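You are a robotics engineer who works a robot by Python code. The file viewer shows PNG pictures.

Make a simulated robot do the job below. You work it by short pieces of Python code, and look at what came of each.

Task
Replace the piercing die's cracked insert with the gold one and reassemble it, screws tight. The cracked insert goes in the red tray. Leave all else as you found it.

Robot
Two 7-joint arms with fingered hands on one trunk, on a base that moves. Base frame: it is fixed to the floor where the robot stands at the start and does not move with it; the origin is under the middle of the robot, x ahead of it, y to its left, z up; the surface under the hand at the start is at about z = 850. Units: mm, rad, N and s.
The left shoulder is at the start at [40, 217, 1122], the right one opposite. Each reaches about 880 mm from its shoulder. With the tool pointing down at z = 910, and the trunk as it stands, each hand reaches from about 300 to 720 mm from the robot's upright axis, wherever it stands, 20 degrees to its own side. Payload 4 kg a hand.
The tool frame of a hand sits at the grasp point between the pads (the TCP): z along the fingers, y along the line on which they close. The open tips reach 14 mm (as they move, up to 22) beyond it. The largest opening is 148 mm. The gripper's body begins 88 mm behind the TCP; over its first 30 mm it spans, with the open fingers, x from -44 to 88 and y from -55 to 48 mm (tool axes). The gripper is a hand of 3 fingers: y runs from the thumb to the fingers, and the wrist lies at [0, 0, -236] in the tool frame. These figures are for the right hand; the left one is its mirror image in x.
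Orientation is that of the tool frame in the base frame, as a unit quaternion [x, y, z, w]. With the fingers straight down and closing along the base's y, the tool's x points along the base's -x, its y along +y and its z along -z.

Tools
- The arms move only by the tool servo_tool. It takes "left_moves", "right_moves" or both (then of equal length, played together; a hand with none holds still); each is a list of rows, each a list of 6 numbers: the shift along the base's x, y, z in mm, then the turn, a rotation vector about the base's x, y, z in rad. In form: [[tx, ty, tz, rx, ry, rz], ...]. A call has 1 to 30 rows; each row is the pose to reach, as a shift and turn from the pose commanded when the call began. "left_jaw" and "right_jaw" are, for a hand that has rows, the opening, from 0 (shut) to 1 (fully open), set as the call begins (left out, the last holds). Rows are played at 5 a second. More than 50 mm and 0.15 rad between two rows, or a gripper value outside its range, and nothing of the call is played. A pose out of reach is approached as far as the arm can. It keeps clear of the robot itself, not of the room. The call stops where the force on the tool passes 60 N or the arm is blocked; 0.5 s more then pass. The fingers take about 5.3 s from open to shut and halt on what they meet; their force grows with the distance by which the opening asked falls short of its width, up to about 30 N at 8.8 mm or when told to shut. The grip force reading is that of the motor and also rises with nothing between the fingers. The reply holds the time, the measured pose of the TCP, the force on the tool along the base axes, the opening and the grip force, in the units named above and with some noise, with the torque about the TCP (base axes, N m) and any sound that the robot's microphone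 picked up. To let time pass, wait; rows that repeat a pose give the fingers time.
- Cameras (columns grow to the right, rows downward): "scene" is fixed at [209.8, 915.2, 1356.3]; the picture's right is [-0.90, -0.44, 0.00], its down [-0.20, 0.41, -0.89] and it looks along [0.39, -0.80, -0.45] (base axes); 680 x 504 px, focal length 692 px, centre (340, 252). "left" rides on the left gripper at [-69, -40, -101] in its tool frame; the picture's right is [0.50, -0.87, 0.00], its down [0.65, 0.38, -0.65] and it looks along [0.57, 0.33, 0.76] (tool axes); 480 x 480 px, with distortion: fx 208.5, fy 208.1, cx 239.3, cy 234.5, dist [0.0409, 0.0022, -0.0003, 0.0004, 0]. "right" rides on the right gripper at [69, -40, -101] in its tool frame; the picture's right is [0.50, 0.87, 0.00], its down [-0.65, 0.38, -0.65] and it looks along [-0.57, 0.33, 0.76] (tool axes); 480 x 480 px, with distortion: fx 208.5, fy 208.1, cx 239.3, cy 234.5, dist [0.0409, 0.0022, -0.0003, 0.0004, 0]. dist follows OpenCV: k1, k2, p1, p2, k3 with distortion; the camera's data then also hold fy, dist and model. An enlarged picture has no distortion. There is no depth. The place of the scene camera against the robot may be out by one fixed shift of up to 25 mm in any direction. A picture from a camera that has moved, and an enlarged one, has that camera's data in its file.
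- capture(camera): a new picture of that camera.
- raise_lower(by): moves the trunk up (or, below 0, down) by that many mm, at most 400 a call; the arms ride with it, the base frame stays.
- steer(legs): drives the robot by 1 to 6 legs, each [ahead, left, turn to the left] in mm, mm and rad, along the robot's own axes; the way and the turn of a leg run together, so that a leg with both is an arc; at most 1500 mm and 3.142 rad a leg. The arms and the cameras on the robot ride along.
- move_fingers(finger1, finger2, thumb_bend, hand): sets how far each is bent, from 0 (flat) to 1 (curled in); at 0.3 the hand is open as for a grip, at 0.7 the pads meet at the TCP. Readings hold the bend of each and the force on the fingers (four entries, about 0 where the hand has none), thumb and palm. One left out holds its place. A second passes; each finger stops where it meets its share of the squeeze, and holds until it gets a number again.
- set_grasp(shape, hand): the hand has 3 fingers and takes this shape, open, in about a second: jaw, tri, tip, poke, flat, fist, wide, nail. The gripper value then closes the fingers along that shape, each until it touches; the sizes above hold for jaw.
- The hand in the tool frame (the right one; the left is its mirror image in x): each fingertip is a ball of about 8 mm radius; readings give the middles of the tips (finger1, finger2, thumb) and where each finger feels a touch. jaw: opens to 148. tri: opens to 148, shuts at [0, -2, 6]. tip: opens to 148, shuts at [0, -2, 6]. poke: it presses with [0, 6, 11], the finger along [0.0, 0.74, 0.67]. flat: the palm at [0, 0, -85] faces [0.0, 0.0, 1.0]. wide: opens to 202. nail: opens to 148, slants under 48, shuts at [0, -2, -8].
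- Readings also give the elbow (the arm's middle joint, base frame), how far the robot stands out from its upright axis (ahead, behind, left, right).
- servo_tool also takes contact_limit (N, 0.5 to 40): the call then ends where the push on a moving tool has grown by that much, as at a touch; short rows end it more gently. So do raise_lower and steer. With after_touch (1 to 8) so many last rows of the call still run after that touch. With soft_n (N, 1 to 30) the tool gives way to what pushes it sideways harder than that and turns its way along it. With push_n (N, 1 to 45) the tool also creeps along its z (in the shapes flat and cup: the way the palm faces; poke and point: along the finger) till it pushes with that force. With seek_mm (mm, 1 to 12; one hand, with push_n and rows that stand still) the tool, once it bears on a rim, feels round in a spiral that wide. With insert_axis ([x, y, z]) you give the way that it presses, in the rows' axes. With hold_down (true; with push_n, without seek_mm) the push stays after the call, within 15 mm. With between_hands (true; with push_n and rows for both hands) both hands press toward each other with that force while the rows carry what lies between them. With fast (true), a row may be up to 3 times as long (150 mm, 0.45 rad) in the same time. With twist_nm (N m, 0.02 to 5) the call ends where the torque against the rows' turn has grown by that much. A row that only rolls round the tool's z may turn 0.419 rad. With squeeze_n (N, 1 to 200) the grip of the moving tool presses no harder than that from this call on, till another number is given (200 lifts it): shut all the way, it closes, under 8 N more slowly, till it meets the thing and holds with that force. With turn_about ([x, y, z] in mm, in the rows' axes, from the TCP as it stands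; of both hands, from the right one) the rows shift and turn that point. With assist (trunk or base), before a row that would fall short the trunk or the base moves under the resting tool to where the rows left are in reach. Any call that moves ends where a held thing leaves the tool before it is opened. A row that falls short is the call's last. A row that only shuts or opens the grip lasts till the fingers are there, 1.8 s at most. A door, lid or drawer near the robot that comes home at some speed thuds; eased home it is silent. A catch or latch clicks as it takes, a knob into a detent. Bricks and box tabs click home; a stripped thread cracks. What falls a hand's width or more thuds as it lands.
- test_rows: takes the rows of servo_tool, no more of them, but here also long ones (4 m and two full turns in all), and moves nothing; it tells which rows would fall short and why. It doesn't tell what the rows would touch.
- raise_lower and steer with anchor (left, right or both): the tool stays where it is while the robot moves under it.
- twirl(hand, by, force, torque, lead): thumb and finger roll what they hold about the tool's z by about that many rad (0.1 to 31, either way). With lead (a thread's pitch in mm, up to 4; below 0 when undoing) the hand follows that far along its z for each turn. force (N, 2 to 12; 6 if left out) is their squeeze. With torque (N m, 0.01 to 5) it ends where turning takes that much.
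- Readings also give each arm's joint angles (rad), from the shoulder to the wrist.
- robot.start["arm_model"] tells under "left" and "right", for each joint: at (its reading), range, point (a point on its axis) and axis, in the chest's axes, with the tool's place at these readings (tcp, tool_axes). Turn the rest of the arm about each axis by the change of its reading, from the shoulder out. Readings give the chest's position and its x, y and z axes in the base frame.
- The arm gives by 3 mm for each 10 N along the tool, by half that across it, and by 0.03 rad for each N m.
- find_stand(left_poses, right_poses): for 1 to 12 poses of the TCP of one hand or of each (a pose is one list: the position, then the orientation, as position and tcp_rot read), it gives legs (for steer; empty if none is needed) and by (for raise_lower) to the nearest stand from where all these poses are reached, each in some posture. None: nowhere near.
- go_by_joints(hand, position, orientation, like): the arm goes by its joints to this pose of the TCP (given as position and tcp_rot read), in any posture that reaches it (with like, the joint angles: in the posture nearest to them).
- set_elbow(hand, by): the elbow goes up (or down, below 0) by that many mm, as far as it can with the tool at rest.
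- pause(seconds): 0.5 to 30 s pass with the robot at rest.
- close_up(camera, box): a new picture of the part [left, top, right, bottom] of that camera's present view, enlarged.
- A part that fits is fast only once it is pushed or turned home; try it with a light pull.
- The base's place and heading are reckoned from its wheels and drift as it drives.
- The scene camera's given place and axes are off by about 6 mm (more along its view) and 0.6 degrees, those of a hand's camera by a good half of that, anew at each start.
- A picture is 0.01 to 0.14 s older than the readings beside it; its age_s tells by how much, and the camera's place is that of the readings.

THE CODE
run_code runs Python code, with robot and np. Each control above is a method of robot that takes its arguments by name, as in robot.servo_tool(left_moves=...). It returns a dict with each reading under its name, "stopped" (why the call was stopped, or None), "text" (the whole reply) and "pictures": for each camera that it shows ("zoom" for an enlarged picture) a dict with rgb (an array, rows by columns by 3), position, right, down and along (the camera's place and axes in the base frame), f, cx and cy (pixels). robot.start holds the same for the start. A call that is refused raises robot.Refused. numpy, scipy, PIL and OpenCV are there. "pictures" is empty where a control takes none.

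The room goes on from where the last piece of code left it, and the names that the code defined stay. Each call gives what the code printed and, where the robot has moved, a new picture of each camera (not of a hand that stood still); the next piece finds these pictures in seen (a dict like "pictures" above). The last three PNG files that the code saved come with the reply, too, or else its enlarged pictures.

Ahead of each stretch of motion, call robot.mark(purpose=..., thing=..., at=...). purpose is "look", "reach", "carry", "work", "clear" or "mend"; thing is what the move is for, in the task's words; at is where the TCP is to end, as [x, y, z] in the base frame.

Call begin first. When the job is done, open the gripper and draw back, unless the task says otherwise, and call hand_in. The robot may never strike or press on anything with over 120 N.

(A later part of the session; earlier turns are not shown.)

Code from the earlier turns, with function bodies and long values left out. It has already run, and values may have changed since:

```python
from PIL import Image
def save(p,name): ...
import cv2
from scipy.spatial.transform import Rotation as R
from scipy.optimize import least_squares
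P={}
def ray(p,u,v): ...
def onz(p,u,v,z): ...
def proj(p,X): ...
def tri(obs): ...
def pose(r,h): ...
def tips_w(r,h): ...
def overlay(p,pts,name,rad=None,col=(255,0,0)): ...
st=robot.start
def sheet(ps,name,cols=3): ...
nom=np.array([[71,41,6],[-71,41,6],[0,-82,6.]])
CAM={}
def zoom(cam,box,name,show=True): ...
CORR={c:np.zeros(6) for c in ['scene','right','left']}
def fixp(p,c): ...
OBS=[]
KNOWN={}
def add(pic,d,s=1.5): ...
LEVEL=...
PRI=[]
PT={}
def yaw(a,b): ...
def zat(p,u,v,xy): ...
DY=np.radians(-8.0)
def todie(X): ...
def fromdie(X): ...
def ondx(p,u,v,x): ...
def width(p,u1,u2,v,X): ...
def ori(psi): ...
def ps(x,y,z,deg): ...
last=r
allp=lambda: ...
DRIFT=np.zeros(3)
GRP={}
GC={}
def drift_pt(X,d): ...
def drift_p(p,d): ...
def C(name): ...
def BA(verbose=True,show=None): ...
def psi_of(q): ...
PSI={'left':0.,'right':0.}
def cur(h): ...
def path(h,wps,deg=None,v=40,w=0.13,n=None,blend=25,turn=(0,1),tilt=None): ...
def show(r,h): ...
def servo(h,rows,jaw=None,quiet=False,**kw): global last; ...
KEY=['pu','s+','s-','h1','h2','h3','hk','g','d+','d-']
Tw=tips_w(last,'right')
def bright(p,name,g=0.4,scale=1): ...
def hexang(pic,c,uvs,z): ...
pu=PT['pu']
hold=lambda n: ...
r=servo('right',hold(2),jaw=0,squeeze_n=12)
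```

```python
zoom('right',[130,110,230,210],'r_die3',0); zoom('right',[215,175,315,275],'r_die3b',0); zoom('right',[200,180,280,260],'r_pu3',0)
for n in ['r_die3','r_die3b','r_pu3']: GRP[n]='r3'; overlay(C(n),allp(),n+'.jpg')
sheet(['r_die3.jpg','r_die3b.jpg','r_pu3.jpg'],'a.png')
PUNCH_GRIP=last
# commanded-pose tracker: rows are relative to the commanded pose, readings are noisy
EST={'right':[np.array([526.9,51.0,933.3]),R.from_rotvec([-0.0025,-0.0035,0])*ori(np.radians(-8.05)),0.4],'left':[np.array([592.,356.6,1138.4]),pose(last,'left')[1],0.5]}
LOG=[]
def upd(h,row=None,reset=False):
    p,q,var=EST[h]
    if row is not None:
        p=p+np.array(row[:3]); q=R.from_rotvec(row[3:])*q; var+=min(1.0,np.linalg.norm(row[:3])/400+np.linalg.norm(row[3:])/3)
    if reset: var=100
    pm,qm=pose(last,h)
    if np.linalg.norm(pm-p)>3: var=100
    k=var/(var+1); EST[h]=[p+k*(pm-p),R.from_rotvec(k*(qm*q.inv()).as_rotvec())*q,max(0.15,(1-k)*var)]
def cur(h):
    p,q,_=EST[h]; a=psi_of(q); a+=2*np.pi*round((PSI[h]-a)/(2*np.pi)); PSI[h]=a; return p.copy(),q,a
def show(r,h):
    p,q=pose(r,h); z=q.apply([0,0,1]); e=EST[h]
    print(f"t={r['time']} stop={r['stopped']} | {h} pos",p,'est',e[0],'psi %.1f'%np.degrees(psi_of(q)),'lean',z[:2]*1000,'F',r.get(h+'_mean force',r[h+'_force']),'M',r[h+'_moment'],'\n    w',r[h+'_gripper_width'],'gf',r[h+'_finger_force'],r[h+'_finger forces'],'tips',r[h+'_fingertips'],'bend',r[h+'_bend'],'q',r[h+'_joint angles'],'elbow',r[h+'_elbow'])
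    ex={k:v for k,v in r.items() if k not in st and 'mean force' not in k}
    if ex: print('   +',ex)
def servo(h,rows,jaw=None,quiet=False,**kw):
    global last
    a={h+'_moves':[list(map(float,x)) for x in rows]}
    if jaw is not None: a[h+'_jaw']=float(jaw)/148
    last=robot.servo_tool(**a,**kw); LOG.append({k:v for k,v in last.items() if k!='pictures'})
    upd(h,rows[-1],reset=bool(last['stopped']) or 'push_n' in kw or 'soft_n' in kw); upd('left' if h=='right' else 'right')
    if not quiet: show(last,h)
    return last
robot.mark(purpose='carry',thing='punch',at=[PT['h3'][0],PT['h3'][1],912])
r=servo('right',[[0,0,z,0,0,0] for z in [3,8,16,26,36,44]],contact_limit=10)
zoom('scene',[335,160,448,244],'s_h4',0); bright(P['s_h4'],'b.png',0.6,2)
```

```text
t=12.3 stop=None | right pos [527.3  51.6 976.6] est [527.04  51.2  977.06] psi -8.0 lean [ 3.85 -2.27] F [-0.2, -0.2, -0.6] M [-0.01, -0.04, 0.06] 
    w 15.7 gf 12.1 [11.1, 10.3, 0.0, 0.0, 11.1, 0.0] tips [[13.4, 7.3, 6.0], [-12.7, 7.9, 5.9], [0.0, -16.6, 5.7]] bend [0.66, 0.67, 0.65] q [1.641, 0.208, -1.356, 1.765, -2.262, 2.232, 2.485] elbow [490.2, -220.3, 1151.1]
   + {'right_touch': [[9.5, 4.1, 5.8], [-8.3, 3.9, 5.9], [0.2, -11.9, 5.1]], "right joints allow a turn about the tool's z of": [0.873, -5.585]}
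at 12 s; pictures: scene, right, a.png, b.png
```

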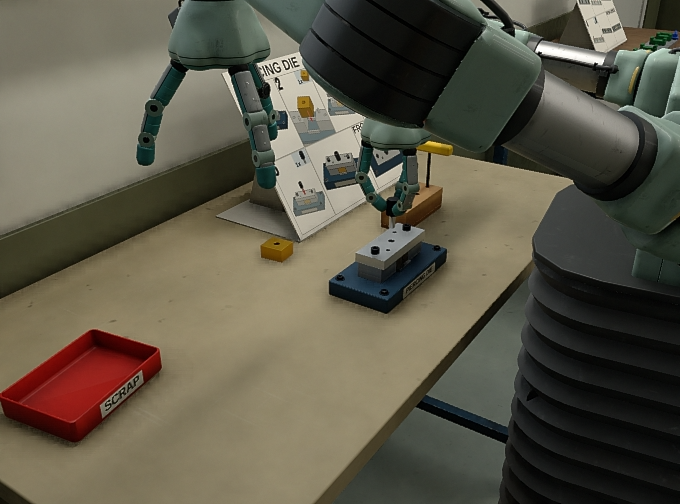

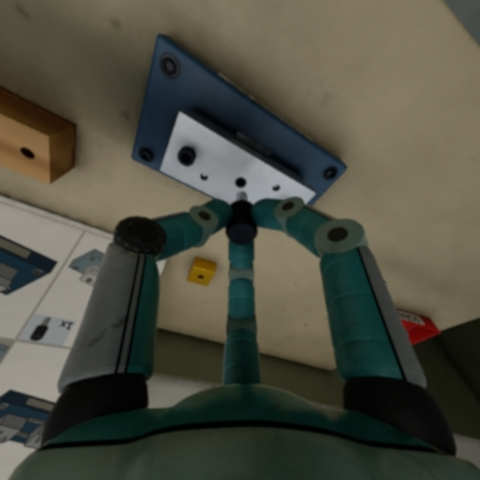

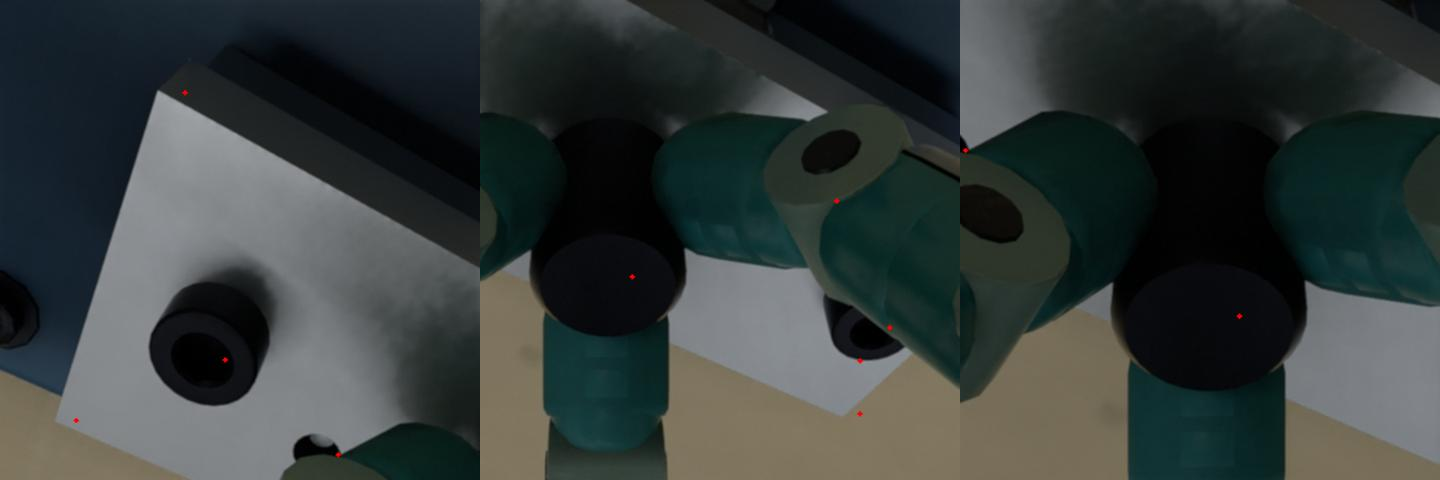

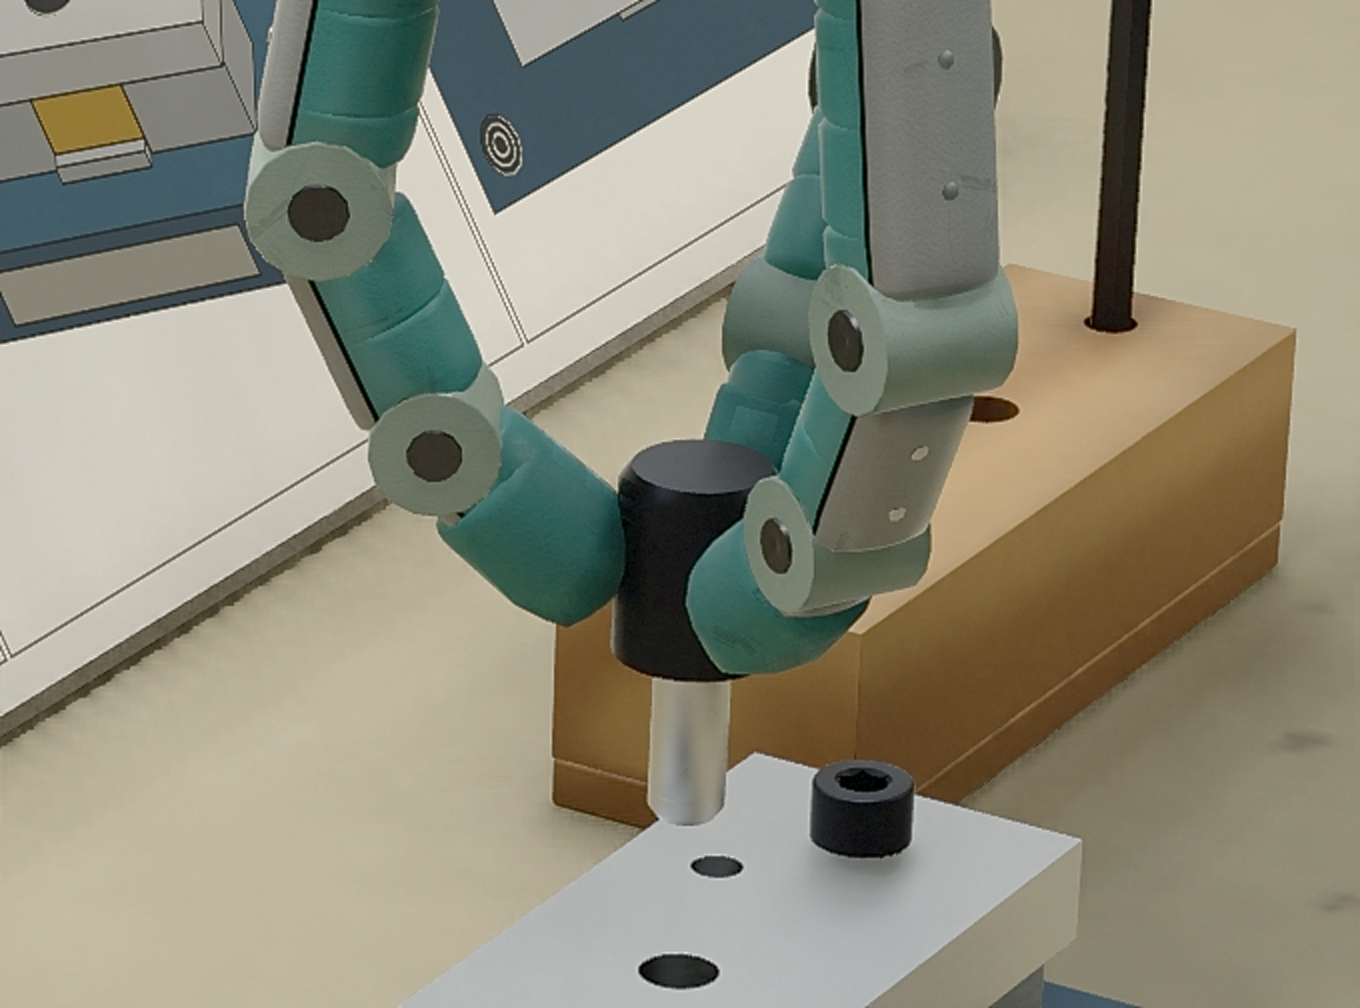

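```python
from scipy.ndimage import map_coordinates, gaussian_filter
def full(cam):
    p=robot.capture(camera=cam)['pictures'][cam]; return p
def zat3(cam,X,half,name,grp=None):
    "enlarged picture centred on the world point X"
    p=fixp(full(cam),CORR[cam]); u,v=proj(p,X)[0]; W,H=(680,504) if cam=='scene' else (480,480); hu=half*W/H
    u=np.clip(u,hu,W-hu); v=np.clip(v,half,H-half)
    zoom(cam,[u-hu,v-half,u+hu,v+half],name,0)
    if cam!='scene': GRP[name]=grp or f"{cam}{last['time']}"
    return C(name)
def rect(p,c,half,res=0.1,z=None):
    "top view of the plane through c: x up, y left"
    n=int(2*half/res)+1; a=np.linspace(half,-half,n); X,Y=np.meshgrid(c[0]+a,c[1]+a,indexing='ij')
    uv=proj(p,np.stack([X.ravel(),Y.ravel(),np.full(n*n,c[2] if z is None else z)],1)).reshape(n,n,2).astype(np.float32)
    return cv2.remap(np.asarray(p['rgb']).astype(np.uint8),uv[...,0],uv[...,1],cv2.INTER_CUBIC)
def fit_hole(p,c,r0,search=3.5):
    g=gaussian_filter(np.asarray(p['rgb']).astype(float).mean(2),0.8); c=np.array(c,float); th=np.linspace(0,2*np.pi,60,endpoint=False); r=r0
    for s in [search,2,1,0.7]:
        rr=np.arange(max(0.3,r-s),r+s,0.04); E=[]
        for t in th:
            X=c+np.outer(rr,[np.cos(t),np.sin(t),0]); uv=proj(p,X); I=map_coordinates(g,[uv[:,1],uv[:,0]],order=1,mode='nearest')
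            E.append(X[np.argmax(np.gradient(gaussian_filter(I,3))),:2])
        E=np.array(E); f=least_squares(lambda x:np.linalg.norm(E-x[:2],axis=1)-x[2],[c[0],c[1],r],loss='cauchy',f_scale=0.12); c[:2]=f.x[:2]; r=f.x[2]
    return c,round(2*r,2),round(float(np.median(np.abs(f.fun))),2)
for pic in ['r_blk0','r_blk1']:
    for h in ['h1','h2','h3']: print(pic,h,fit_hole(C(pic),PT[h],5,2))
p=zat3('right',[526,52,925],48,'r_die4'); q=zat3('right',PT['s-'],48,'r_die4b')
print(fit_hole(p,[526,52,913.8],4.9),fit_hole(p,PT['d+'],3.3),fit_hole(p,PT['d-'],3.3),PT['d+'],PT['d-'])
print('scene',fit_hole(C('s_h4'),[526,52,913.8],4.9),fit_hole(C('s_h4'),PT['d-'],3.3))
print('gold',fit_hole(C('s_gold0'),PT['g'],4.9,1.5))
overlay(p,allp(),'t0.jpg'); overlay(q,allp(),'t1.jpg'); sheet(['t0.jpg','t1.jpg'],'a.png',2)
for n in ['r_die2','r_die3','r_die4']: print(P[n]['position'].tolist(),P[n]['along'].tolist(),P[n]['right'].tolist())
print('shank',width(C('s_h4'),649/2,726.5/2,0,[526,52,942]),'head',width(C('s_h4'),613/2,779/2,0,[526,52,965]))
```

```text
r_blk0 h1 (array([ 583.42, -122.42,  890.22]), np.float64(9.12), 0.06)
r_blk0 h2 (array([ 578.88, -155.29,  890.22]), np.float64(9.22), 0.07)
r_blk0 h3 (array([ 573.89, -191.03,  890.23]), np.float64(10.32), 0.07)
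r_blk1 h1 (array([ 583.51, -122.46,  890.22]), np.float64(9.5), 0.02)
r_blk1 h2 (array([ 578.97, -155.31,  890.22]), np.float64(9.52), 0.03)
r_blk1 h3 (array([ 573.99, -191.1 ,  890.23]), np.float64(10.58), 0.03)
(array([526.73,  51.98, 913.8 ]), np.float64(9.92), 0.02) (array([519.76,  82.35, 913.78]), np.float64(6.6), 0.03) (array([533.71,  21.65, 913.76]), np.float64(6.54), 0.02) [518.86  83.11 913.78] [533.05  22.48 913.76]
scene (array([525.7 ,  52.82, 913.8 ]), np.float64(9.88), 0.06) (array([532.64,  22.61, 913.76]), np.float64(6.55), 0.02)
gold (array([717.14,  65.07, 873.47]), np.float64(9.98), 0.06)
[453.6, 23.9, 1069.9] [0.6038, 0.2414, -0.7597] [-0.3741, 0.9274, -0.0026]
[454.4, 19.8, 1033.4] [0.607, 0.2421, -0.757] [-0.3739, 0.9275, -0.0031]
[453.3, 22.1, 1076.6] [0.6081, 0.2425, -0.756] [-0.3737, 0.9275, -0.0032]
shank 9.477867578269091 head 20.09194889444002
at 12 s; pictures: a.png
```

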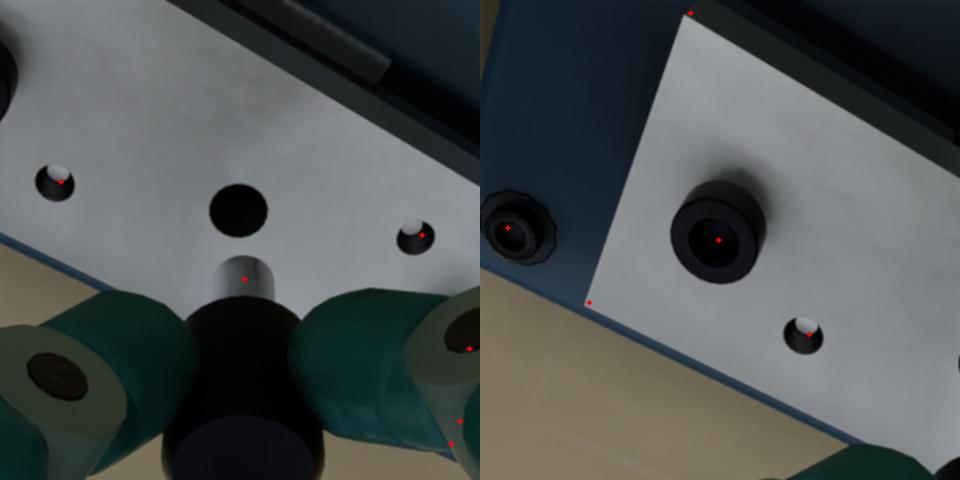

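```python
def orth(A): U,_,Vt=np.linalg.svd(A); return U@Vt
el=np.arcsin(0.7575)
def mount(s):
    al=np.array([-s*np.cos(el)*0.866025,np.cos(el)*.5,np.sin(el)]); ri=np.array([.5,s*0.866025,0]); return np.array([s*69.3,-40,-101.]),np.stack([ri,np.cross(al,ri),al],1)
MT={'right':mount(1),'left':mount(-1)}
G={}
def mkgroup(g,h,pic,reading,est=None,pre=False):
    A=orth(np.stack([pic['right'],pic['down'],pic['along']],1)); Rt=R.from_matrix(A@MT[h][1].T); p1,q1=pose(reading,h)
    q=R.concatenate([Rt,q1]+([est[1]] if est else [])).mean(); pc=pic['position']-q.apply(MT[h][0])
    p=(pc+p1)/2 if est is None else (pc+2*est[0])/3
    G[g]=dict(h=h,p=p,R=q.as_matrix(),pre=pre,d=np.zeros(6))
rd=lambda h,p,q:{h+'_position':p,h+'_tcp_rot':q}
mkgroup('r0','right',P['r_die0'],st,pre=True); mkgroup('l0','left',P['l_die0'],st,pre=True)
mkgroup('r1','right',P['r_die1'],rd('right',[506.5,-127.1,1039.2],[.002,1,.001,0])); mkgroup('l1','left',P['l_die1'],rd('left',[591.5,356.6,1138.4],[.002,1,0,0]),EST['left'])
mkgroup('r2','right',P['r_die2'],rd('right',[525.7,53.1,969.1],[.069,.998,-.003,-.002])); mkgroup('r3','right',P['r_die3'],PUNCH_GRIP,[np.array([527.,51.1,933.2]),EST['right'][1]]); mkgroup('r4','right',P['r_die4'],last,EST['right'])
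GRP.update({'r_die4':'r4','r_die4b':'r4','l_sp':'l1','r0':'r0','l0':'l0','l_tray0':'l0'}); GRP.update({f'{h}_tip{i}':h[0]+'0' for h in ['left','right'] for i in range(3)})
rv2=lambda v: cv2.Rodrigues(np.array(v,float))[0]
def toolpose(g,d=None,dr=None):
    e=G[g]; d=e['d'] if d is None else d; dr=DRIFT if dr is None else dr
    p=e['p']+d[3:]; M=rv2(d[:3])@e['R']
    if e['pre']: Z=rv2([0,0,dr[2]]); p=Z@p+[dr[0],dr[1],0]; M=Z@M
    return p,M
SA=orth(np.stack([P['s0'][k] for k in ['right','down','along']],1)); SP=np.array(P['s0']['position'])
def campose(name,cs,tp):
    cam=CAM[name]; c=cs[cam]
    if cam=='scene': o,A=SP,SA
    else: p,M=tp; o,A=p+M@MT[cam][0],M@MT[cam][1]
    q=dict(P[name]); q['position']=o+A@c[3:]; q['right'],q['down'],q['along']=(A@rv2(c[:3])).T; return q
def C(name): return campose(name,CORR,None if CAM[name]=='scene' else toolpose(GRP[name]))
# tool points are named 'name@group'
TP={}; TPRI={}
for h in ['left','right']:
    for i in range(3): TPRI[f'{h}{i}']=(nom[i]*[1.012,1.012,1],0.7)
for i,t in enumerate([[23.1,13.4,5.7],[-23.1,13.4,5.7],[0,-27.4,6]]): TPRI[f'right{i}c']=(np.array(t),0.7)
def ren(o):
    n=o[1]
    if n in KNOWN: n={'b':n[:-1]+'@'+n[0]+'1','c':n+'@r2'}.get(n[-1],n+'@'+n[0]+'0')
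    return (o[0],n)+tuple(o[2:])
OBS[:]=[ren(o) for o in OBS]
TIE=[] # (world point, group, tool point, sigma): same x, y
def BA(show=KEY,free=None):
    from collections import Counter
    cnt=Counter(o[1].split('@')[0] for o in OBS)
    ob=sorted([o for o in OBS if cnt[o[1].split('@')[0]]>1 or o[1].split('@')[0] in TPRI],key=lambda o:o[0])
    wn=sorted({o[1] for o in ob if '@' not in o[1]}); tn=sorted({o[1].split('@')[0] for o in ob if '@' in o[1]})
    gs=sorted({GRP[o[0]] for o in ob if CAM[o[0]]!='scene'}|{o[1].split('@')[1] for o in ob if '@' in o[1]})
    V={('c',c):CORR[c] for c in CORR}; V['dr',0]=DRIFT; V.update({('g',g):G[g]['d'] for g in gs})
    for n in wn: V['w',n]=PT[n] if n in PT else tri([(C(o[0]),o[2],o[3]) for o in ob if o[1]==n])[0]
    for n in tn: V['t',n]=TP[n] if n in TP else np.array(TPRI[n][0],float)
    V={k:np.array(v,float) for k,v in V.items()}
    F=[]
    def fo(o):
        cam=CAM[o[0]]; ks=[('c',cam),('dr',0)]; g=GRP.get(o[0]) if cam!='scene' else None
        if g: ks.append(('g',g))
        if '@' in o[1]: n,g2=o[1].split('@'); ks+=[('t',n),('g',g2)]
        else: n,g2=o[1],None; ks.append(('w',n))
        def f():
            q=campose(o[0],{cam:V['c',cam]},toolpose(g,V['g',g],V['dr',0]) if g else None)
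            if g2: p,M=toolpose(g2,V['g',g2],V['dr',0]); X=p+M@V['t',n]
            else: X=V['w',n]
            return (proj(q,X)[0]-o[2:4])/o[4]
        return list(set(ks)),f,o
    F+=[fo(o) for o in ob]
    def pri(k,m,s): F.append(([k],lambda:(V[k]-m)/np.array(s),None))
    pri(('c','scene'),0,[.008]*3+[15]*3); pri(('dr',0),0,[4,4,.005])
    for c in ['left','right']: pri(('c',c),0,[.005]*3+[3]*3)
    for g in gs: pri(('g',g),0,[.002]*3+[.5]*3)
    for n in tn: pri(('t',n),np.array(TPRI[n][0]),TPRI[n][1])
    for L in LEVEL:
        ks=[('w',n) for n in L if n in wn]
        if len(ks)>1: F.append((ks,lambda ks=ks:(lambda z:(z-z.mean())/.1)(np.array([V[k][2] for k in ks])),None))
    for n,a,v,s in PRI: F.append(([('w',n)],lambda n=n,a=a,v=v,s=s:np.array([(V['w',n][a]-v)/s]),None))
    for n,g,t,s in TIE: F.append(([('w',n),('g',g)],lambda n=n,g=g,t=t,s=s:(lambda p,M:(p+M@t-V['w',n])[:2]/s)(*toolpose(g,V['g',g],V['dr',0])),None))
    ix={};n=0
    for k in V: ix[k]=n; n+=len(V[k])
    for it in range(4):
        H=np.zeros((n,n)); b=np.zeros(n); cost=0; bad=[]
        for ks,f,o in F:
            r0=f(); cols=[];J=[]
            for k in ks:
                for j in range(len(V[k])): V[k][j]+=1e-5; J.append((f()-r0)/1e-5); V[k][j]-=1e-5; cols.append(ix[k]+j)
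            J=np.array(J).T; w=1/(1+(r0@r0)/9) if (o and it>0) else 1
            H[np.ix_(cols,cols)]+=w*J.T@J; b[cols]-=w*J.T@r0; cost+=w*r0@r0
            if o and abs(r0).max()>2: bad.append((o[0],o[1],np.round(r0*o[4],1).tolist()))
        dx=np.linalg.solve(H,b)
        for k in V: V[k]+=dx[ix[k]:ix[k]+len(V[k])]
    sd=np.sqrt(np.diag(np.linalg.inv(H)))
    for (a,k),v in V.items():
        if a=='c': CORR[k]=v
        elif a=='dr': DRIFT[:]=v
        elif a=='g': G[k]['d']=v
        elif a=='w': PT[k]=v
        else: TP[k]=v
        if k in show: print(k,v*([57.3]*3+[1]*3 if len(v)==6 else 1),'sd',sd[ix[a,k]:ix[a,k]+len(v)][-3:])
    print('cost %.0f'%cost,bad)
def addhole(pic,n,r0,guess=None,s=0.7,search=3):
    p=C(pic); c,d,e=fit_hole(p,PT[n] if guess is None else guess,r0,search); print(pic,n,c,d,e)
    if e<0.12 and abs(d-2*r0)<0.9:
        OBS[:]=[o for o in OBS if not(o[0]==pic and o[1]==n)]; add(pic,{n:tuple(proj(p,c)[0])},s)
    else: print('  rejected')
add('r_die3',{'pl--':(158,91),'pl+-':(55,421),'s-':(202,358)}); add('r_die3b',{'pl++':(363,416)}); add('r_pu3',{'pu':(250,324)},3)
add('r_die4b',{'pl--':(204,14),'pl+-':(104,305),'s-':(233.5,241.5),'d-':(323,335.5)})
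add('r_die4',{'ph':(238.5,210.5),'d+':(415.5,237),'d-':(55,182.5)},1); add('s_h4',{'ph':(339.3,485),'d-':(358,433)},1)
LEVEL[0].append('ph'); TIE+=[('ph','r3',np.array([.15,-.5,19.5]),.3),('pu','r3',np.array([.15,-.5,-3.5]),.3)]
import time; t=time.time(); BA(KEY+['ph','scene','left','right','r2','r3','r4']); print(time.time()-t)
h3=PT['h3']; TILT=R.from_euler('z',DY).apply([-0.022,0,0])
a=PSI['right']; rows=path('right',[[h3[0]+3,h3[1]+45,960],[h3[0],h3[1]+1,938]],-68,tilt=TILT,turn=(0,.85)); PSI['right']=a
print(len(rows),robot.test_rows(right_moves=rows)['text'])
```

```text
scene [ -0.03   0.64   0.27  10.7   -5.67 -11.76] sd [2.32 1.81 2.86]
right [-0.04  0.03 -0.17 -2.01 -2.56 -0.88] sd [0.46 0.59 0.66]
left [-0.01  0.3   0.11  2.09  1.35  0.86] sd [1.07 1.04 1.11]
r2 [-0.02 -0.03 -0.01  0.8  -0.68  0.3 ] sd [0.3  0.29 0.34]
r3 [-0.01  0.    0.05 -0.1   0.58 -0.32] sd [0.31 0.29 0.35]
r4 [ 0.02  0.03  0.01 -0.38  0.28 -0.38] sd [0.31 0.29 0.38]
d+ [520.38  80.98 912.84] sd [0.4  0.41 0.61]
d- [534.29  20.45 912.84] sd [0.4  0.4  0.61]
g [719.34  61.9  872.25] sd [0.89 1.06 1.01]
h1 [ 584.1  -123.78  889.65] sd [0.73 0.67 0.81]
h2 [ 579.6  -156.59  889.65] sd [0.77 0.69 0.81]
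h3 [ 574.64 -192.21  889.66] sd [0.81 0.74 0.81]
hk [ 568.41 -233.93  889.65] sd [0.97 0.94 0.81]
ph [527.33  50.67 912.85] sd [0.37 0.37 0.61]
pu [527.43  50.69 936.12] sd [0.37 0.37 0.63]
s+ [533.82  96.76 920.66] sd [0.46 0.54 0.63]
s- [520.94   3.88 920.63] sd [0.41 0.42 0.63]
cost 53 []
0.3518195152282715
12 every row is in reach
right fingertips at the last pose, as now bent (base frame): [[576.0, -176.0, 931.0], [586.0, -200.0, 931.0], [559.0, -197.0, 931.0]]
at 12 s; pictures: scene
```

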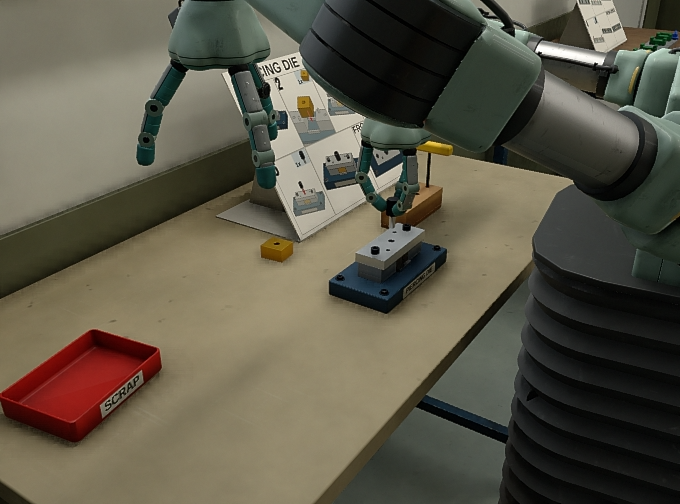

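```python
def grp(h):
    g=f"{h[0]}{last['time']}"
    if g not in G: mkgroup(g,h,full(h),last,EST[h])
    return g
def look(cam,X,half,name=None):
    "enlarged picture centred on the world point X"
    name=name or f"{cam[0]}{last['time']}_{len(P)}"
    P['_']=full(cam); CAM['_']=cam
    if cam!='scene': GRP['_']=GRP[name]=grp(cam)
    u,v=proj(C('_'),X)[0]; W,H=(680,504) if cam=='scene' else (480,480); hu=half*W/H
    u=np.clip(u,hu,W-hu); v=np.clip(v,half,H-half); zoom(cam,[u-hu,v-half,u+hu,v+half],name,0); return name
def tw(h,X): p,M=toolpose(grp(h)); return p+np.array(X,float)@M.T
def circ(c,r,n=48): t=np.linspace(0,2*np.pi,n); return np.array(c)+np.stack([r*np.cos(t),r*np.sin(t),0*t],1)
def draw(names,out,pts=None,lines=(),g=0.6,cols=2,scale=1):
    fs=[]
    for k,n in enumerate(names):
        p=C(n); im=((np.asarray(p['rgb'])/255.)**g*255).astype(np.uint8); im=np.ascontiguousarray(cv2.resize(im,None,fx=scale,fy=scale,interpolation=cv2.INTER_CUBIC))
        if pts is not None:
            for uv in proj(p,np.array(pts))*scale:
                if abs(uv).max()<5000: cv2.circle(im,tuple(int(a*16) for a in uv),28,(255,0,0),-1,cv2.LINE_AA,4)
        for j,L in enumerate(lines): cv2.polylines(im,[(np.clip(proj(p,np.array(L)),-5000,5000)*scale*16).astype(np.int32)],False,[(255,0,0),(0,255,0),(0,120,255),(255,0,255)][j%4],1,cv2.LINE_AA,4)
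        Image.fromarray(im).save(f't{k}.bmp'); fs.append(f't{k}.bmp')
    sheet(fs,out,min(cols,len(fs))); print(out,names)
r=servo('right',path('right',[[h3[0]+3,h3[1]+45,960],[h3[0],h3[1]+1,938]],-68,tilt=TILT,turn=(0,.85),n=14))
tip=tw('right',[.15,-.5,42])
n1=look('right',h3+[0,0,8],40); n2=look('scene',h3+[0,0,12],25); n3=look('scene',h3+[0,-20,55],45); n4=look('right',h3+[-20,-35,75],90)
L=[circ(h3,5.4),tw('right',circ([.15,-.5,41],4.7))]
draw([n2,n1,n3,n4],'a.png',allp(),L)
```

```text
t=15.6 stop=None | right pos [ 573.9 -191.   937.6] est [ 574.22 -191.09  937.77] psi -68.0 lean [  1.58 -15.54] F [0.2, -0.1, -1.6] M [0.04, -0.01, -0.01] 
    w 15.7 gf 11.9 [10.9, 10.4, 0.0, 0.0, 11.1, 0.0] tips [[13.4, 7.3, 6.0], [-12.7, 7.9, 5.9], [0.0, -16.6, 5.7]] bend [0.66, 0.67, 0.65] q [1.485, 0.768, -1.265, 1.838, -2.435, 2.318, 2.958] elbow [409.1, -405.7, 1105.6]
   + {'right_touch': [[8.7, 3.9, 6.1], [-8.5, 4.0, 6.1], [-0.8, -11.1, 5.1]], "right joints allow a turn about the tool's z of": [0.349, -6.283]}
a.png ['s15.6_44', 'r15.6_42', 's15.6_45', 'r15.6_46']
at 16 s; pictures: scene, right, a.png
```

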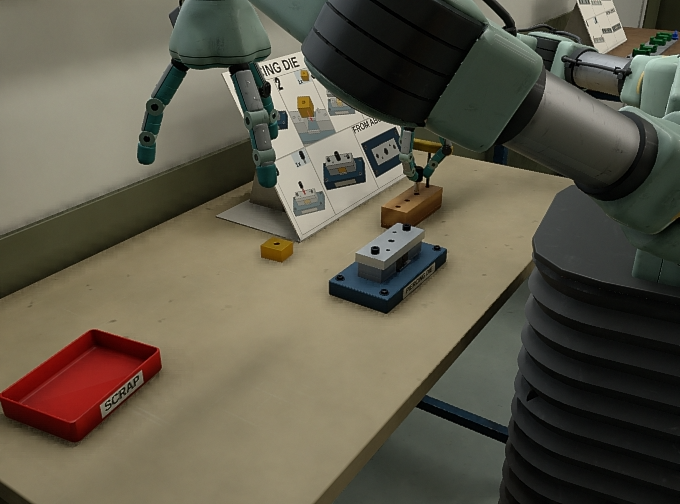

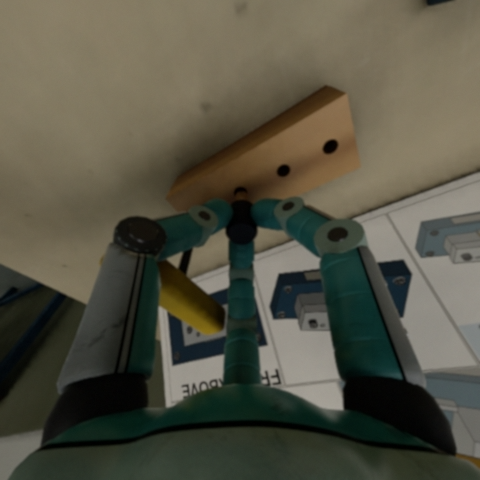

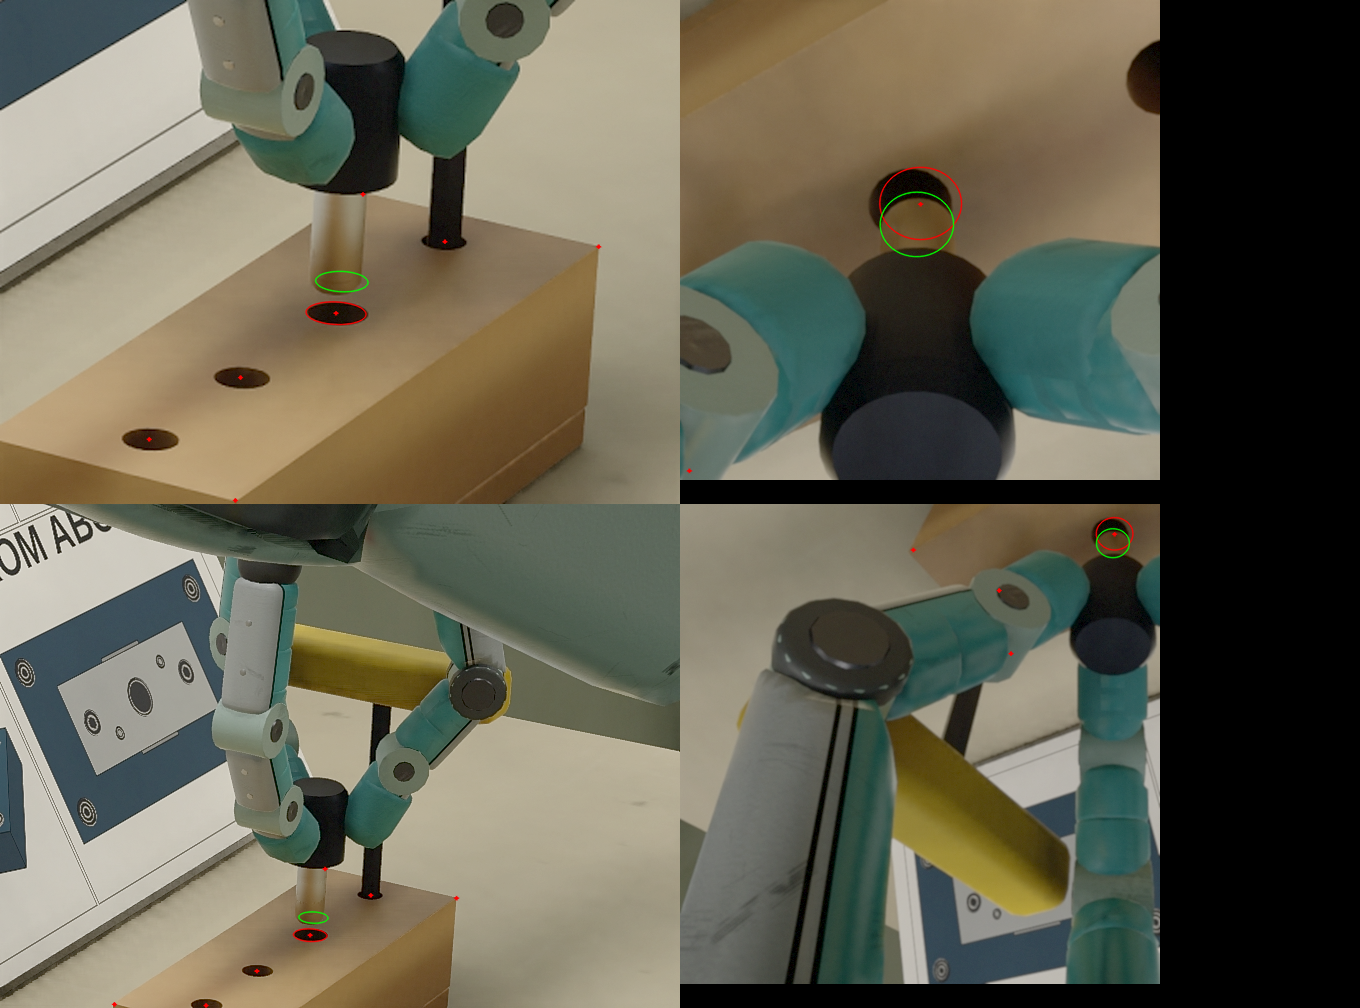

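```python
n5=look('right',(PT['h1']+PT['h2'])/2,45); addhole(n5,'h1',4.8); addhole(n5,'h2',4.8); add(n1,{'h3':(229.5,205.5)},1.5)
for h in ['h1','h2','h3']: addhole(n2,h,5.4 if h=='h3' else 4.8,s=1.2,search=1.5)
BA(KEY+['ph','right',grp('right')])
r=servo('right',[[0,-1.0,-2,0,0,0],[0,-1.1,-6,0,0,0],[0,-1.2,-11,0,0,0],[0,-1.3,-17,0,0,0],[0,-1.4,-23,0,0,0],[0,-1.5,-27.5,0,0,0]],contact_limit=4)
n2=look('scene',h3+[0,0,12],25); n3=look('scene',h3+[0,-20,55],45); draw([n2,n3],'a.png')
```

```text
r15.6_47 h1 [ 583.49 -124.58  889.65] 9.95 0.02
r15.6_47 h2 [ 578.98 -157.51  889.65] 9.96 0.02
s15.6_44 h1 [ 583.85 -123.79  889.65] 9.86 0.02
s15.6_44 h2 [ 579.29 -156.54  889.65] 9.92 0.03
s15.6_44 h3 [ 574.36 -192.23  889.66] 10.98 0.03
right [-0.    0.01 -0.13 -1.9  -2.51 -1.18] sd [0.45 0.57 0.56]
r15.6 [ 0.01 -0.01  0.    0.2   0.35 -0.16] sd [0.42 0.41 0.45]
d+ [520.23  80.94 912.88] sd [0.38 0.4  0.6 ]
d- [534.11  20.33 912.88] sd [0.35 0.36 0.6 ]
g [719.31  61.48 872.27] sd [0.83 1.   0.98]
h1 [ 583.58 -124.03  889.77] sd [0.45 0.4  0.73]
h2 [ 579.04 -156.94  889.76] sd [0.46 0.42 0.74]
h3 [ 574.06 -192.81  889.76] sd [0.51 0.5  0.74]
hk [ 567.95 -234.32  889.76] sd [0.78 0.77 0.74]
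ph [527.19  50.59 912.89] sd [0.34 0.35 0.6 ]
pu [527.3   50.63 936.16] sd [0.34 0.36 0.62]
s+ [533.71  96.7  920.69] sd [0.45 0.54 0.62]
s- [520.74   3.75 920.67] sd [0.36 0.37 0.62]
cost 57 []
t=17.8 stop=None | right pos [ 574.9 -193.   909.7] est [ 574.48 -192.75  910.05] psi -68.1 lean [  1.57 -15.53] F [-0.2, -0.6, 2.7] M [0.02, 0.04, 0.01] 
    w 15.7 gf 11.6 [11.2, 10.3, 0.1, 0.0, 11.7, 0.1] tips [[13.4, 7.3, 6.0], [-12.7, 7.9, 5.9], [0.0, -16.6, 5.7]] bend [0.66, 0.67, 0.65] q [1.419, 0.777, -1.26, 1.848, -2.456, 2.269, 2.981] elbow [408.7, -407.9, 1085.2]
   + {'right_touch': [[9.1, 4.8, 5.9], [-8.5, 3.6, 5.8], [0.4, -11.6, 6.7]], "right joints allow a turn about the tool's z of": [0.349, -6.283]}
a.png ['s17.8_48', 's17.8_49']
at 18 s; pictures: scene, right, a.png
```

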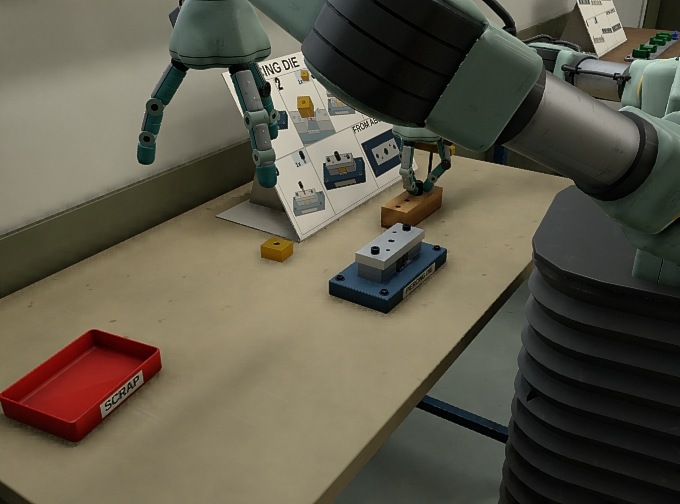

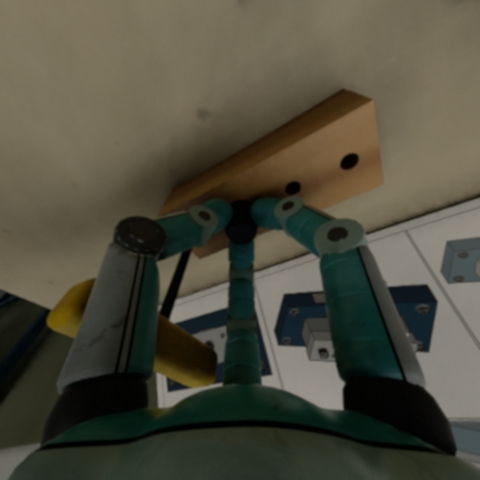

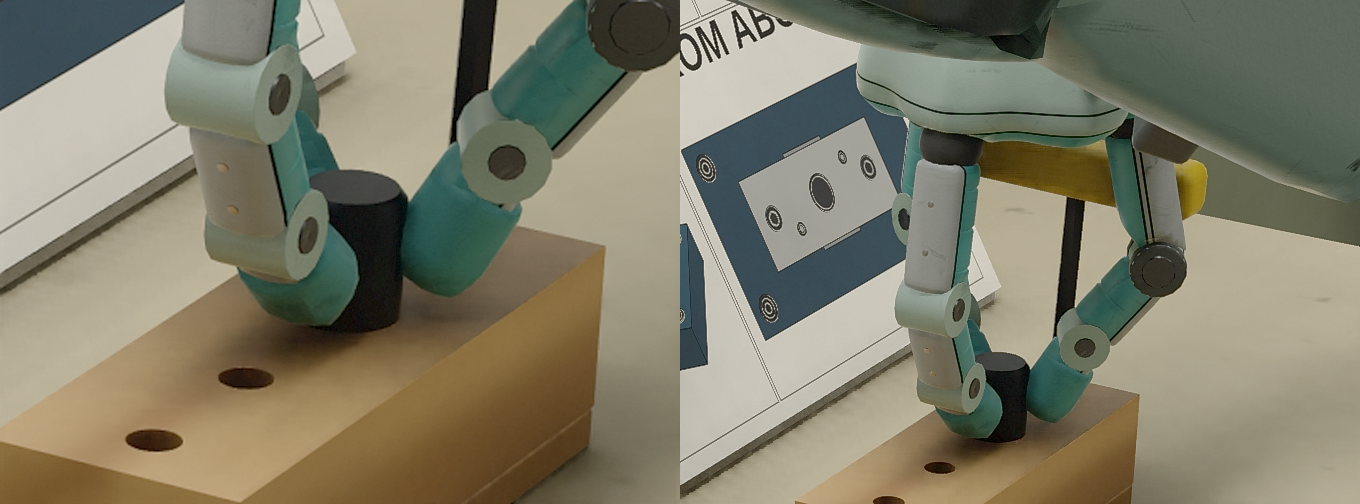

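```python
PUNCH_PARK=[e.copy() if hasattr(e,'copy') else e for e in EST['right']]
p0=EST['right'][0].copy(); hk=PT['hk']
robot.mark(purpose='clear',thing='punch',at=list(p0+[0,1,24]))
r=servo('right',hold(1),jaw=29)
r=servo('right',[[0,0.3,6,0,0,0],[0,1,16,0,0,0],[0,2,26,0,0,0]],quiet=True)
robot.mark(purpose='reach',thing='hex key',at=[hk[0],hk[1],971])
r=servo('right',path('right',[[p0[0]+1,p0[1]+10,1004],[hk[0],hk[1],998]],-8,turn=(0.45,1),blend=18),jaw=70)
def box(c,size,yaw):
    a=np.array([[1,1],[1,-1],[-1,-1],[-1,1],[1,1]])*np.array(size[:2])/2; Z=R.from_euler('z',yaw)
    top=np.c_[a,np.full(5,size[2]/2)]; bot=top*[1,1,-1]
    return Z.apply(np.vstack([top,bot,bot[1],top[1],top[2],bot[2],bot[3],top[3]]))+c
hc=np.array([hk[0],hk[1],965.2])
n1=look('right',hc,80); n2=look('scene',hc-[0,0,30],42)
draw([n2,n1],'a.png',allp(),[box(hc,[82,18,18],DY)])
```

```text
t=19.0 stop=None | right pos [ 575.4 -193.   907.8] est [ 574.74 -192.82  909.42] psi -68.0 lean [  1.58 -15.54] F [0.25, 0.02, 1.26] M [0.0, -0.02, 0.0] 
    w 28.3 gf 0.1 [0.1, 0.0, 0.0, 0.0, 0.1, 0.1] tips [[20.2, 10.7, 6.0], [-18.3, 10.6, 6.8], [0.2, -22.0, 6.8]] bend [0.62, 0.62, 0.62] q [1.417, 0.775, -1.262, 1.85, -2.457, 2.267, 2.983] elbow [404.1, -408.2, 1086.5]
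   + {"right joints allow a turn about the tool's z of": [0.349, -6.283]}
t=23.9 stop=None | right pos [ 567.6 -233.6  996.4] est [ 567.79 -234.    997.29] psi -8.3 lean [-0.29 -3.99] F [0.2, -0.1, 0.4] M [0.01, 0.01, -0.03] 
    w 68.9 gf 0.0 [0.1, 0.1, 0.1, 0.0, 0.0, 0.1] tips [[36.3, 21.7, 6.0], [-36.1, 21.4, 5.4], [-0.1, -43.7, 5.4]] bend [0.51, 0.51, 0.51] q [1.758, 0.873, -1.466, 1.796, -2.197, 2.234, 1.859] elbow [379.8, -433.0, 1172.4]
   + {"right joints allow a turn about the tool's z of": [1.571, -4.887]}
a.png ['s23.9_51', 'r23.9_50']
at 24 s; pictures: scene, right, a.png
```

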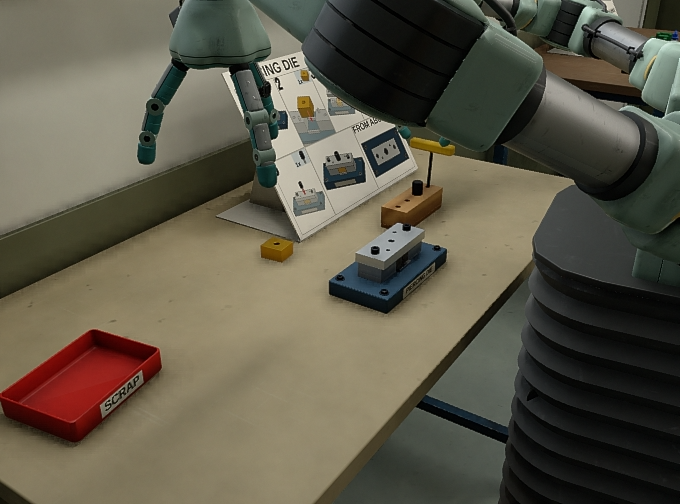

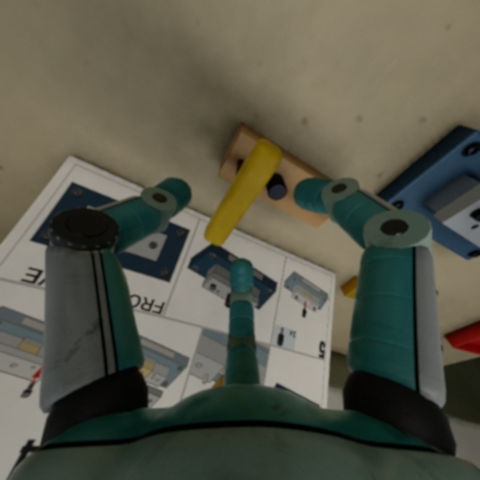

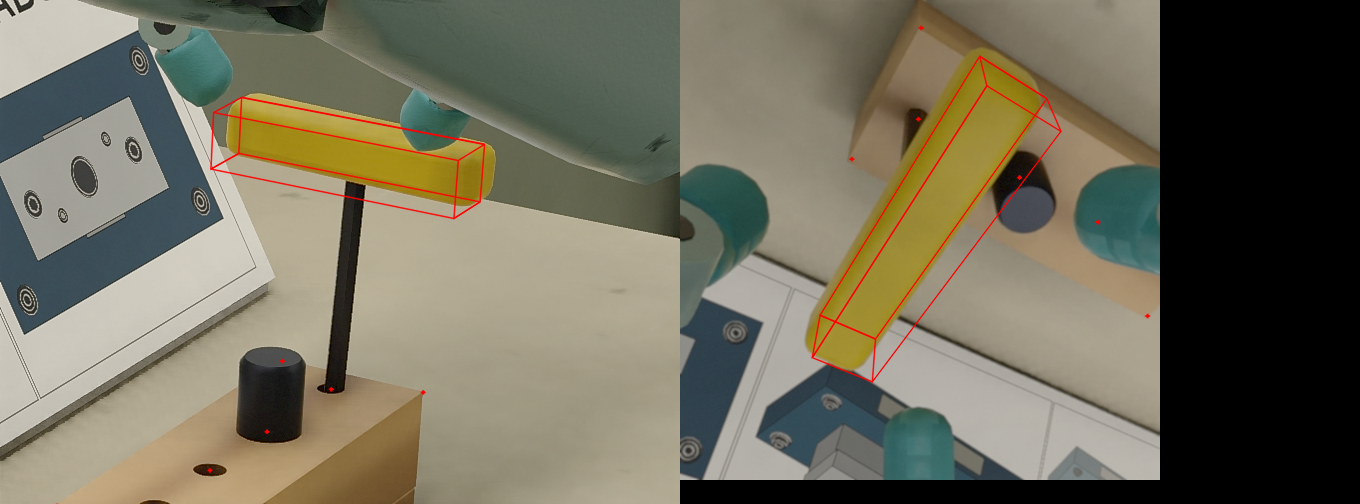

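```python
def rays(p,uv):
    d=np.array(p['along'])+np.outer((uv[:,0]-p['cx'])/p['f'],p['right'])+np.outer((uv[:,1]-p['cy'])/p['f'],p['down']); return d/np.linalg.norm(d,axis=1)[:,None]
def ycont(name,step=6):
    im=np.asarray(P[name]['rgb']).astype(np.uint8); hsv=cv2.cvtColor(cv2.GaussianBlur(im,(3,3),0),cv2.COLOR_RGB2HSV)
    m=((hsv[...,0]>=20)&(hsv[...,0]<35)&(hsv[...,1]>160)&(hsv[...,2]>35)).astype(np.uint8); m=cv2.morphologyEx(m,cv2.MORPH_OPEN,np.ones((5,5),np.uint8))
    cs=[c[:,0] for c in cv2.findContours(m,cv2.RETR_EXTERNAL,cv2.CHAIN_APPROX_NONE)[0] if cv2.contourArea(c)>800]
    return np.vstack(cs)[::step]+0.5
def silres(p,uv,c,M,dims):
    d=rays(p,uv)@M; o=(p['position']-c)@M; t0=-(d@o); lo=t0-60; hi=t0+60; h=np.array(dims[:3])/2-dims[3]
    def sdf(t): q=np.abs(o+d*t[:,None])-h; return np.linalg.norm(np.maximum(q,0),axis=1)+np.minimum(q.max(1),0)-dims[3]
    for i in range(24):
        a=lo+(hi-lo)*.38; b=lo+(hi-lo)*.62; k=sdf(a)<sdf(b); hi=np.where(k,b,hi); lo=np.where(k,lo,a)
    return sdf((lo+hi)/2)
D=[(C(n),ycont(n)) for n in [n1,n2]]
def f(x):
    M=rv2([x[3],x[4],0])@rv2([0,0,x[5]]); foot=x[:3]+M@[0,0,-75.5]
    return np.concatenate([silres(p,uv,x[:3],M,x[6:]) for p,uv in D]+[(foot-hk)[:2]*.5])
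s=least_squares(f,np.r_[hc+[-2,-3,0],0,0,DY,82,18,18,4],loss='cauchy',f_scale=.4,diff_step=None,x_scale=[1,1,1,.02,.02,.02,1,1,1,1]); print(s.x[:3],np.degrees(s.x[3:6]),s.x[6:],np.median(abs(s.fun)))
HD=s.x[6:].copy(); HC=s.x[:6].copy()
```

```text
[ 565.02 -237.95  966.76] [ 2.86 -1.92 -7.75] [84.28 17.64 16.98  4.52] 0.13607840799295845
at 24 s; pictures: none, as the robot has not moved
```

```python
def call(h,fn,reset=False,**kw):
    global last
    last=getattr(robot,fn)(**kw); LOG.append({k:v for k,v in last.items() if k!='pictures'}); upd(h,reset=reset); show(last,h); return last
bend=lambda r:0.3+(82-r)/185
tl=[HC[3],HC[4],0]; tg=HC[:3]+rv2(tl)@[0,0,5.7]
r=call('right','move_fingers',hand='right',finger1=bend(42),finger2=bend(42),thumb_bend=bend(24))
r=servo('right',path('right',[tg],np.degrees(HC[5]),n=5,tilt=tl),squeeze_n=200,contact_limit=4)
r=call('right','move_fingers',hand='right',finger1=bend(22),finger2=bend(22),thumb_bend=bend(4))
n1=look('right',HC[:3],80); n2=look('scene',hc-[0,0,30],42)
draw([n2,n1],'a.png',allp())
```

```text
t=24.9 stop=None | right pos [ 567.4 -233.6  996.5] est [ 567.67 -233.88  997.05] psi -8.3 lean [-0.29 -3.99] F [-0.14, 0.0, -0.01] M [0.01, 0.01, -0.01] 
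    w 44.5 gf 0.1 [0.0, 0.0, 0.1, 0.1, 0.1, 0.0] tips [[36.3, 21.7, 6.0], [-36.1, 21.4, 5.4], [-0.3, -24.4, 6.4]] bend [0.51, 0.51, 0.61] q [1.758, 0.873, -1.466, 1.796, -2.197, 2.234, 1.859] elbow [379.8, -433.0, 1172.4]
t=26.5 stop=None | right pos [ 565.5 -237.9  972.8] est [ 565.02 -238.14  972.55] psi -7.7 lean [33.55 51.86] F [-0.6, -1.5, 0.7] M [0.01, 0.0, 0.04] 
    w 44.2 gf 0.1 [0.0, 0.1, 0.1, 0.0, 0.0, 0.1] tips [[36.3, 21.7, 6.0], [-36.1, 21.4, 5.4], [-0.3, -24.4, 6.4]] bend [0.51, 0.51, 0.61] q [1.663, 0.934, -1.405, 1.854, -2.183, 2.131, 1.902] elbow [367.4, -449.9, 1148.1]
   + {"right joints allow a turn about the tool's z of": [1.571, -5.061]}
t=27.8 stop=None | right pos [ 565.8 -237.6  972.6] est [ 565.19 -238.02  972.56] psi -7.8 lean [33.86 55.8 ] F [0.09, 0.35, 0.33] M [0.15, -0.02, 0.02] 
    w 20.8 gf 22.9 [11.9, 12.0, 0.0, 0.1, 22.5, 0.0] tips [[22.6, 23.4, 8.8], [-21.8, 24.5, 8.1], [-0.1, -3.7, 2.7]] bend [0.56, 0.57, 0.72] q [1.662, 0.934, -1.403, 1.852, -2.182, 2.129, 1.902] elbow [366.7, -451.2, 1145.8]
   + {'right_touch': [[22.8, 17.7, 8.1], [-22.7, 19.2, 7.8], [-0.3, 1.1, 4.1]]}
a.png ['s27.8_53', 'r27.8_52']
at 28 s; pictures: scene, right, a.png
```

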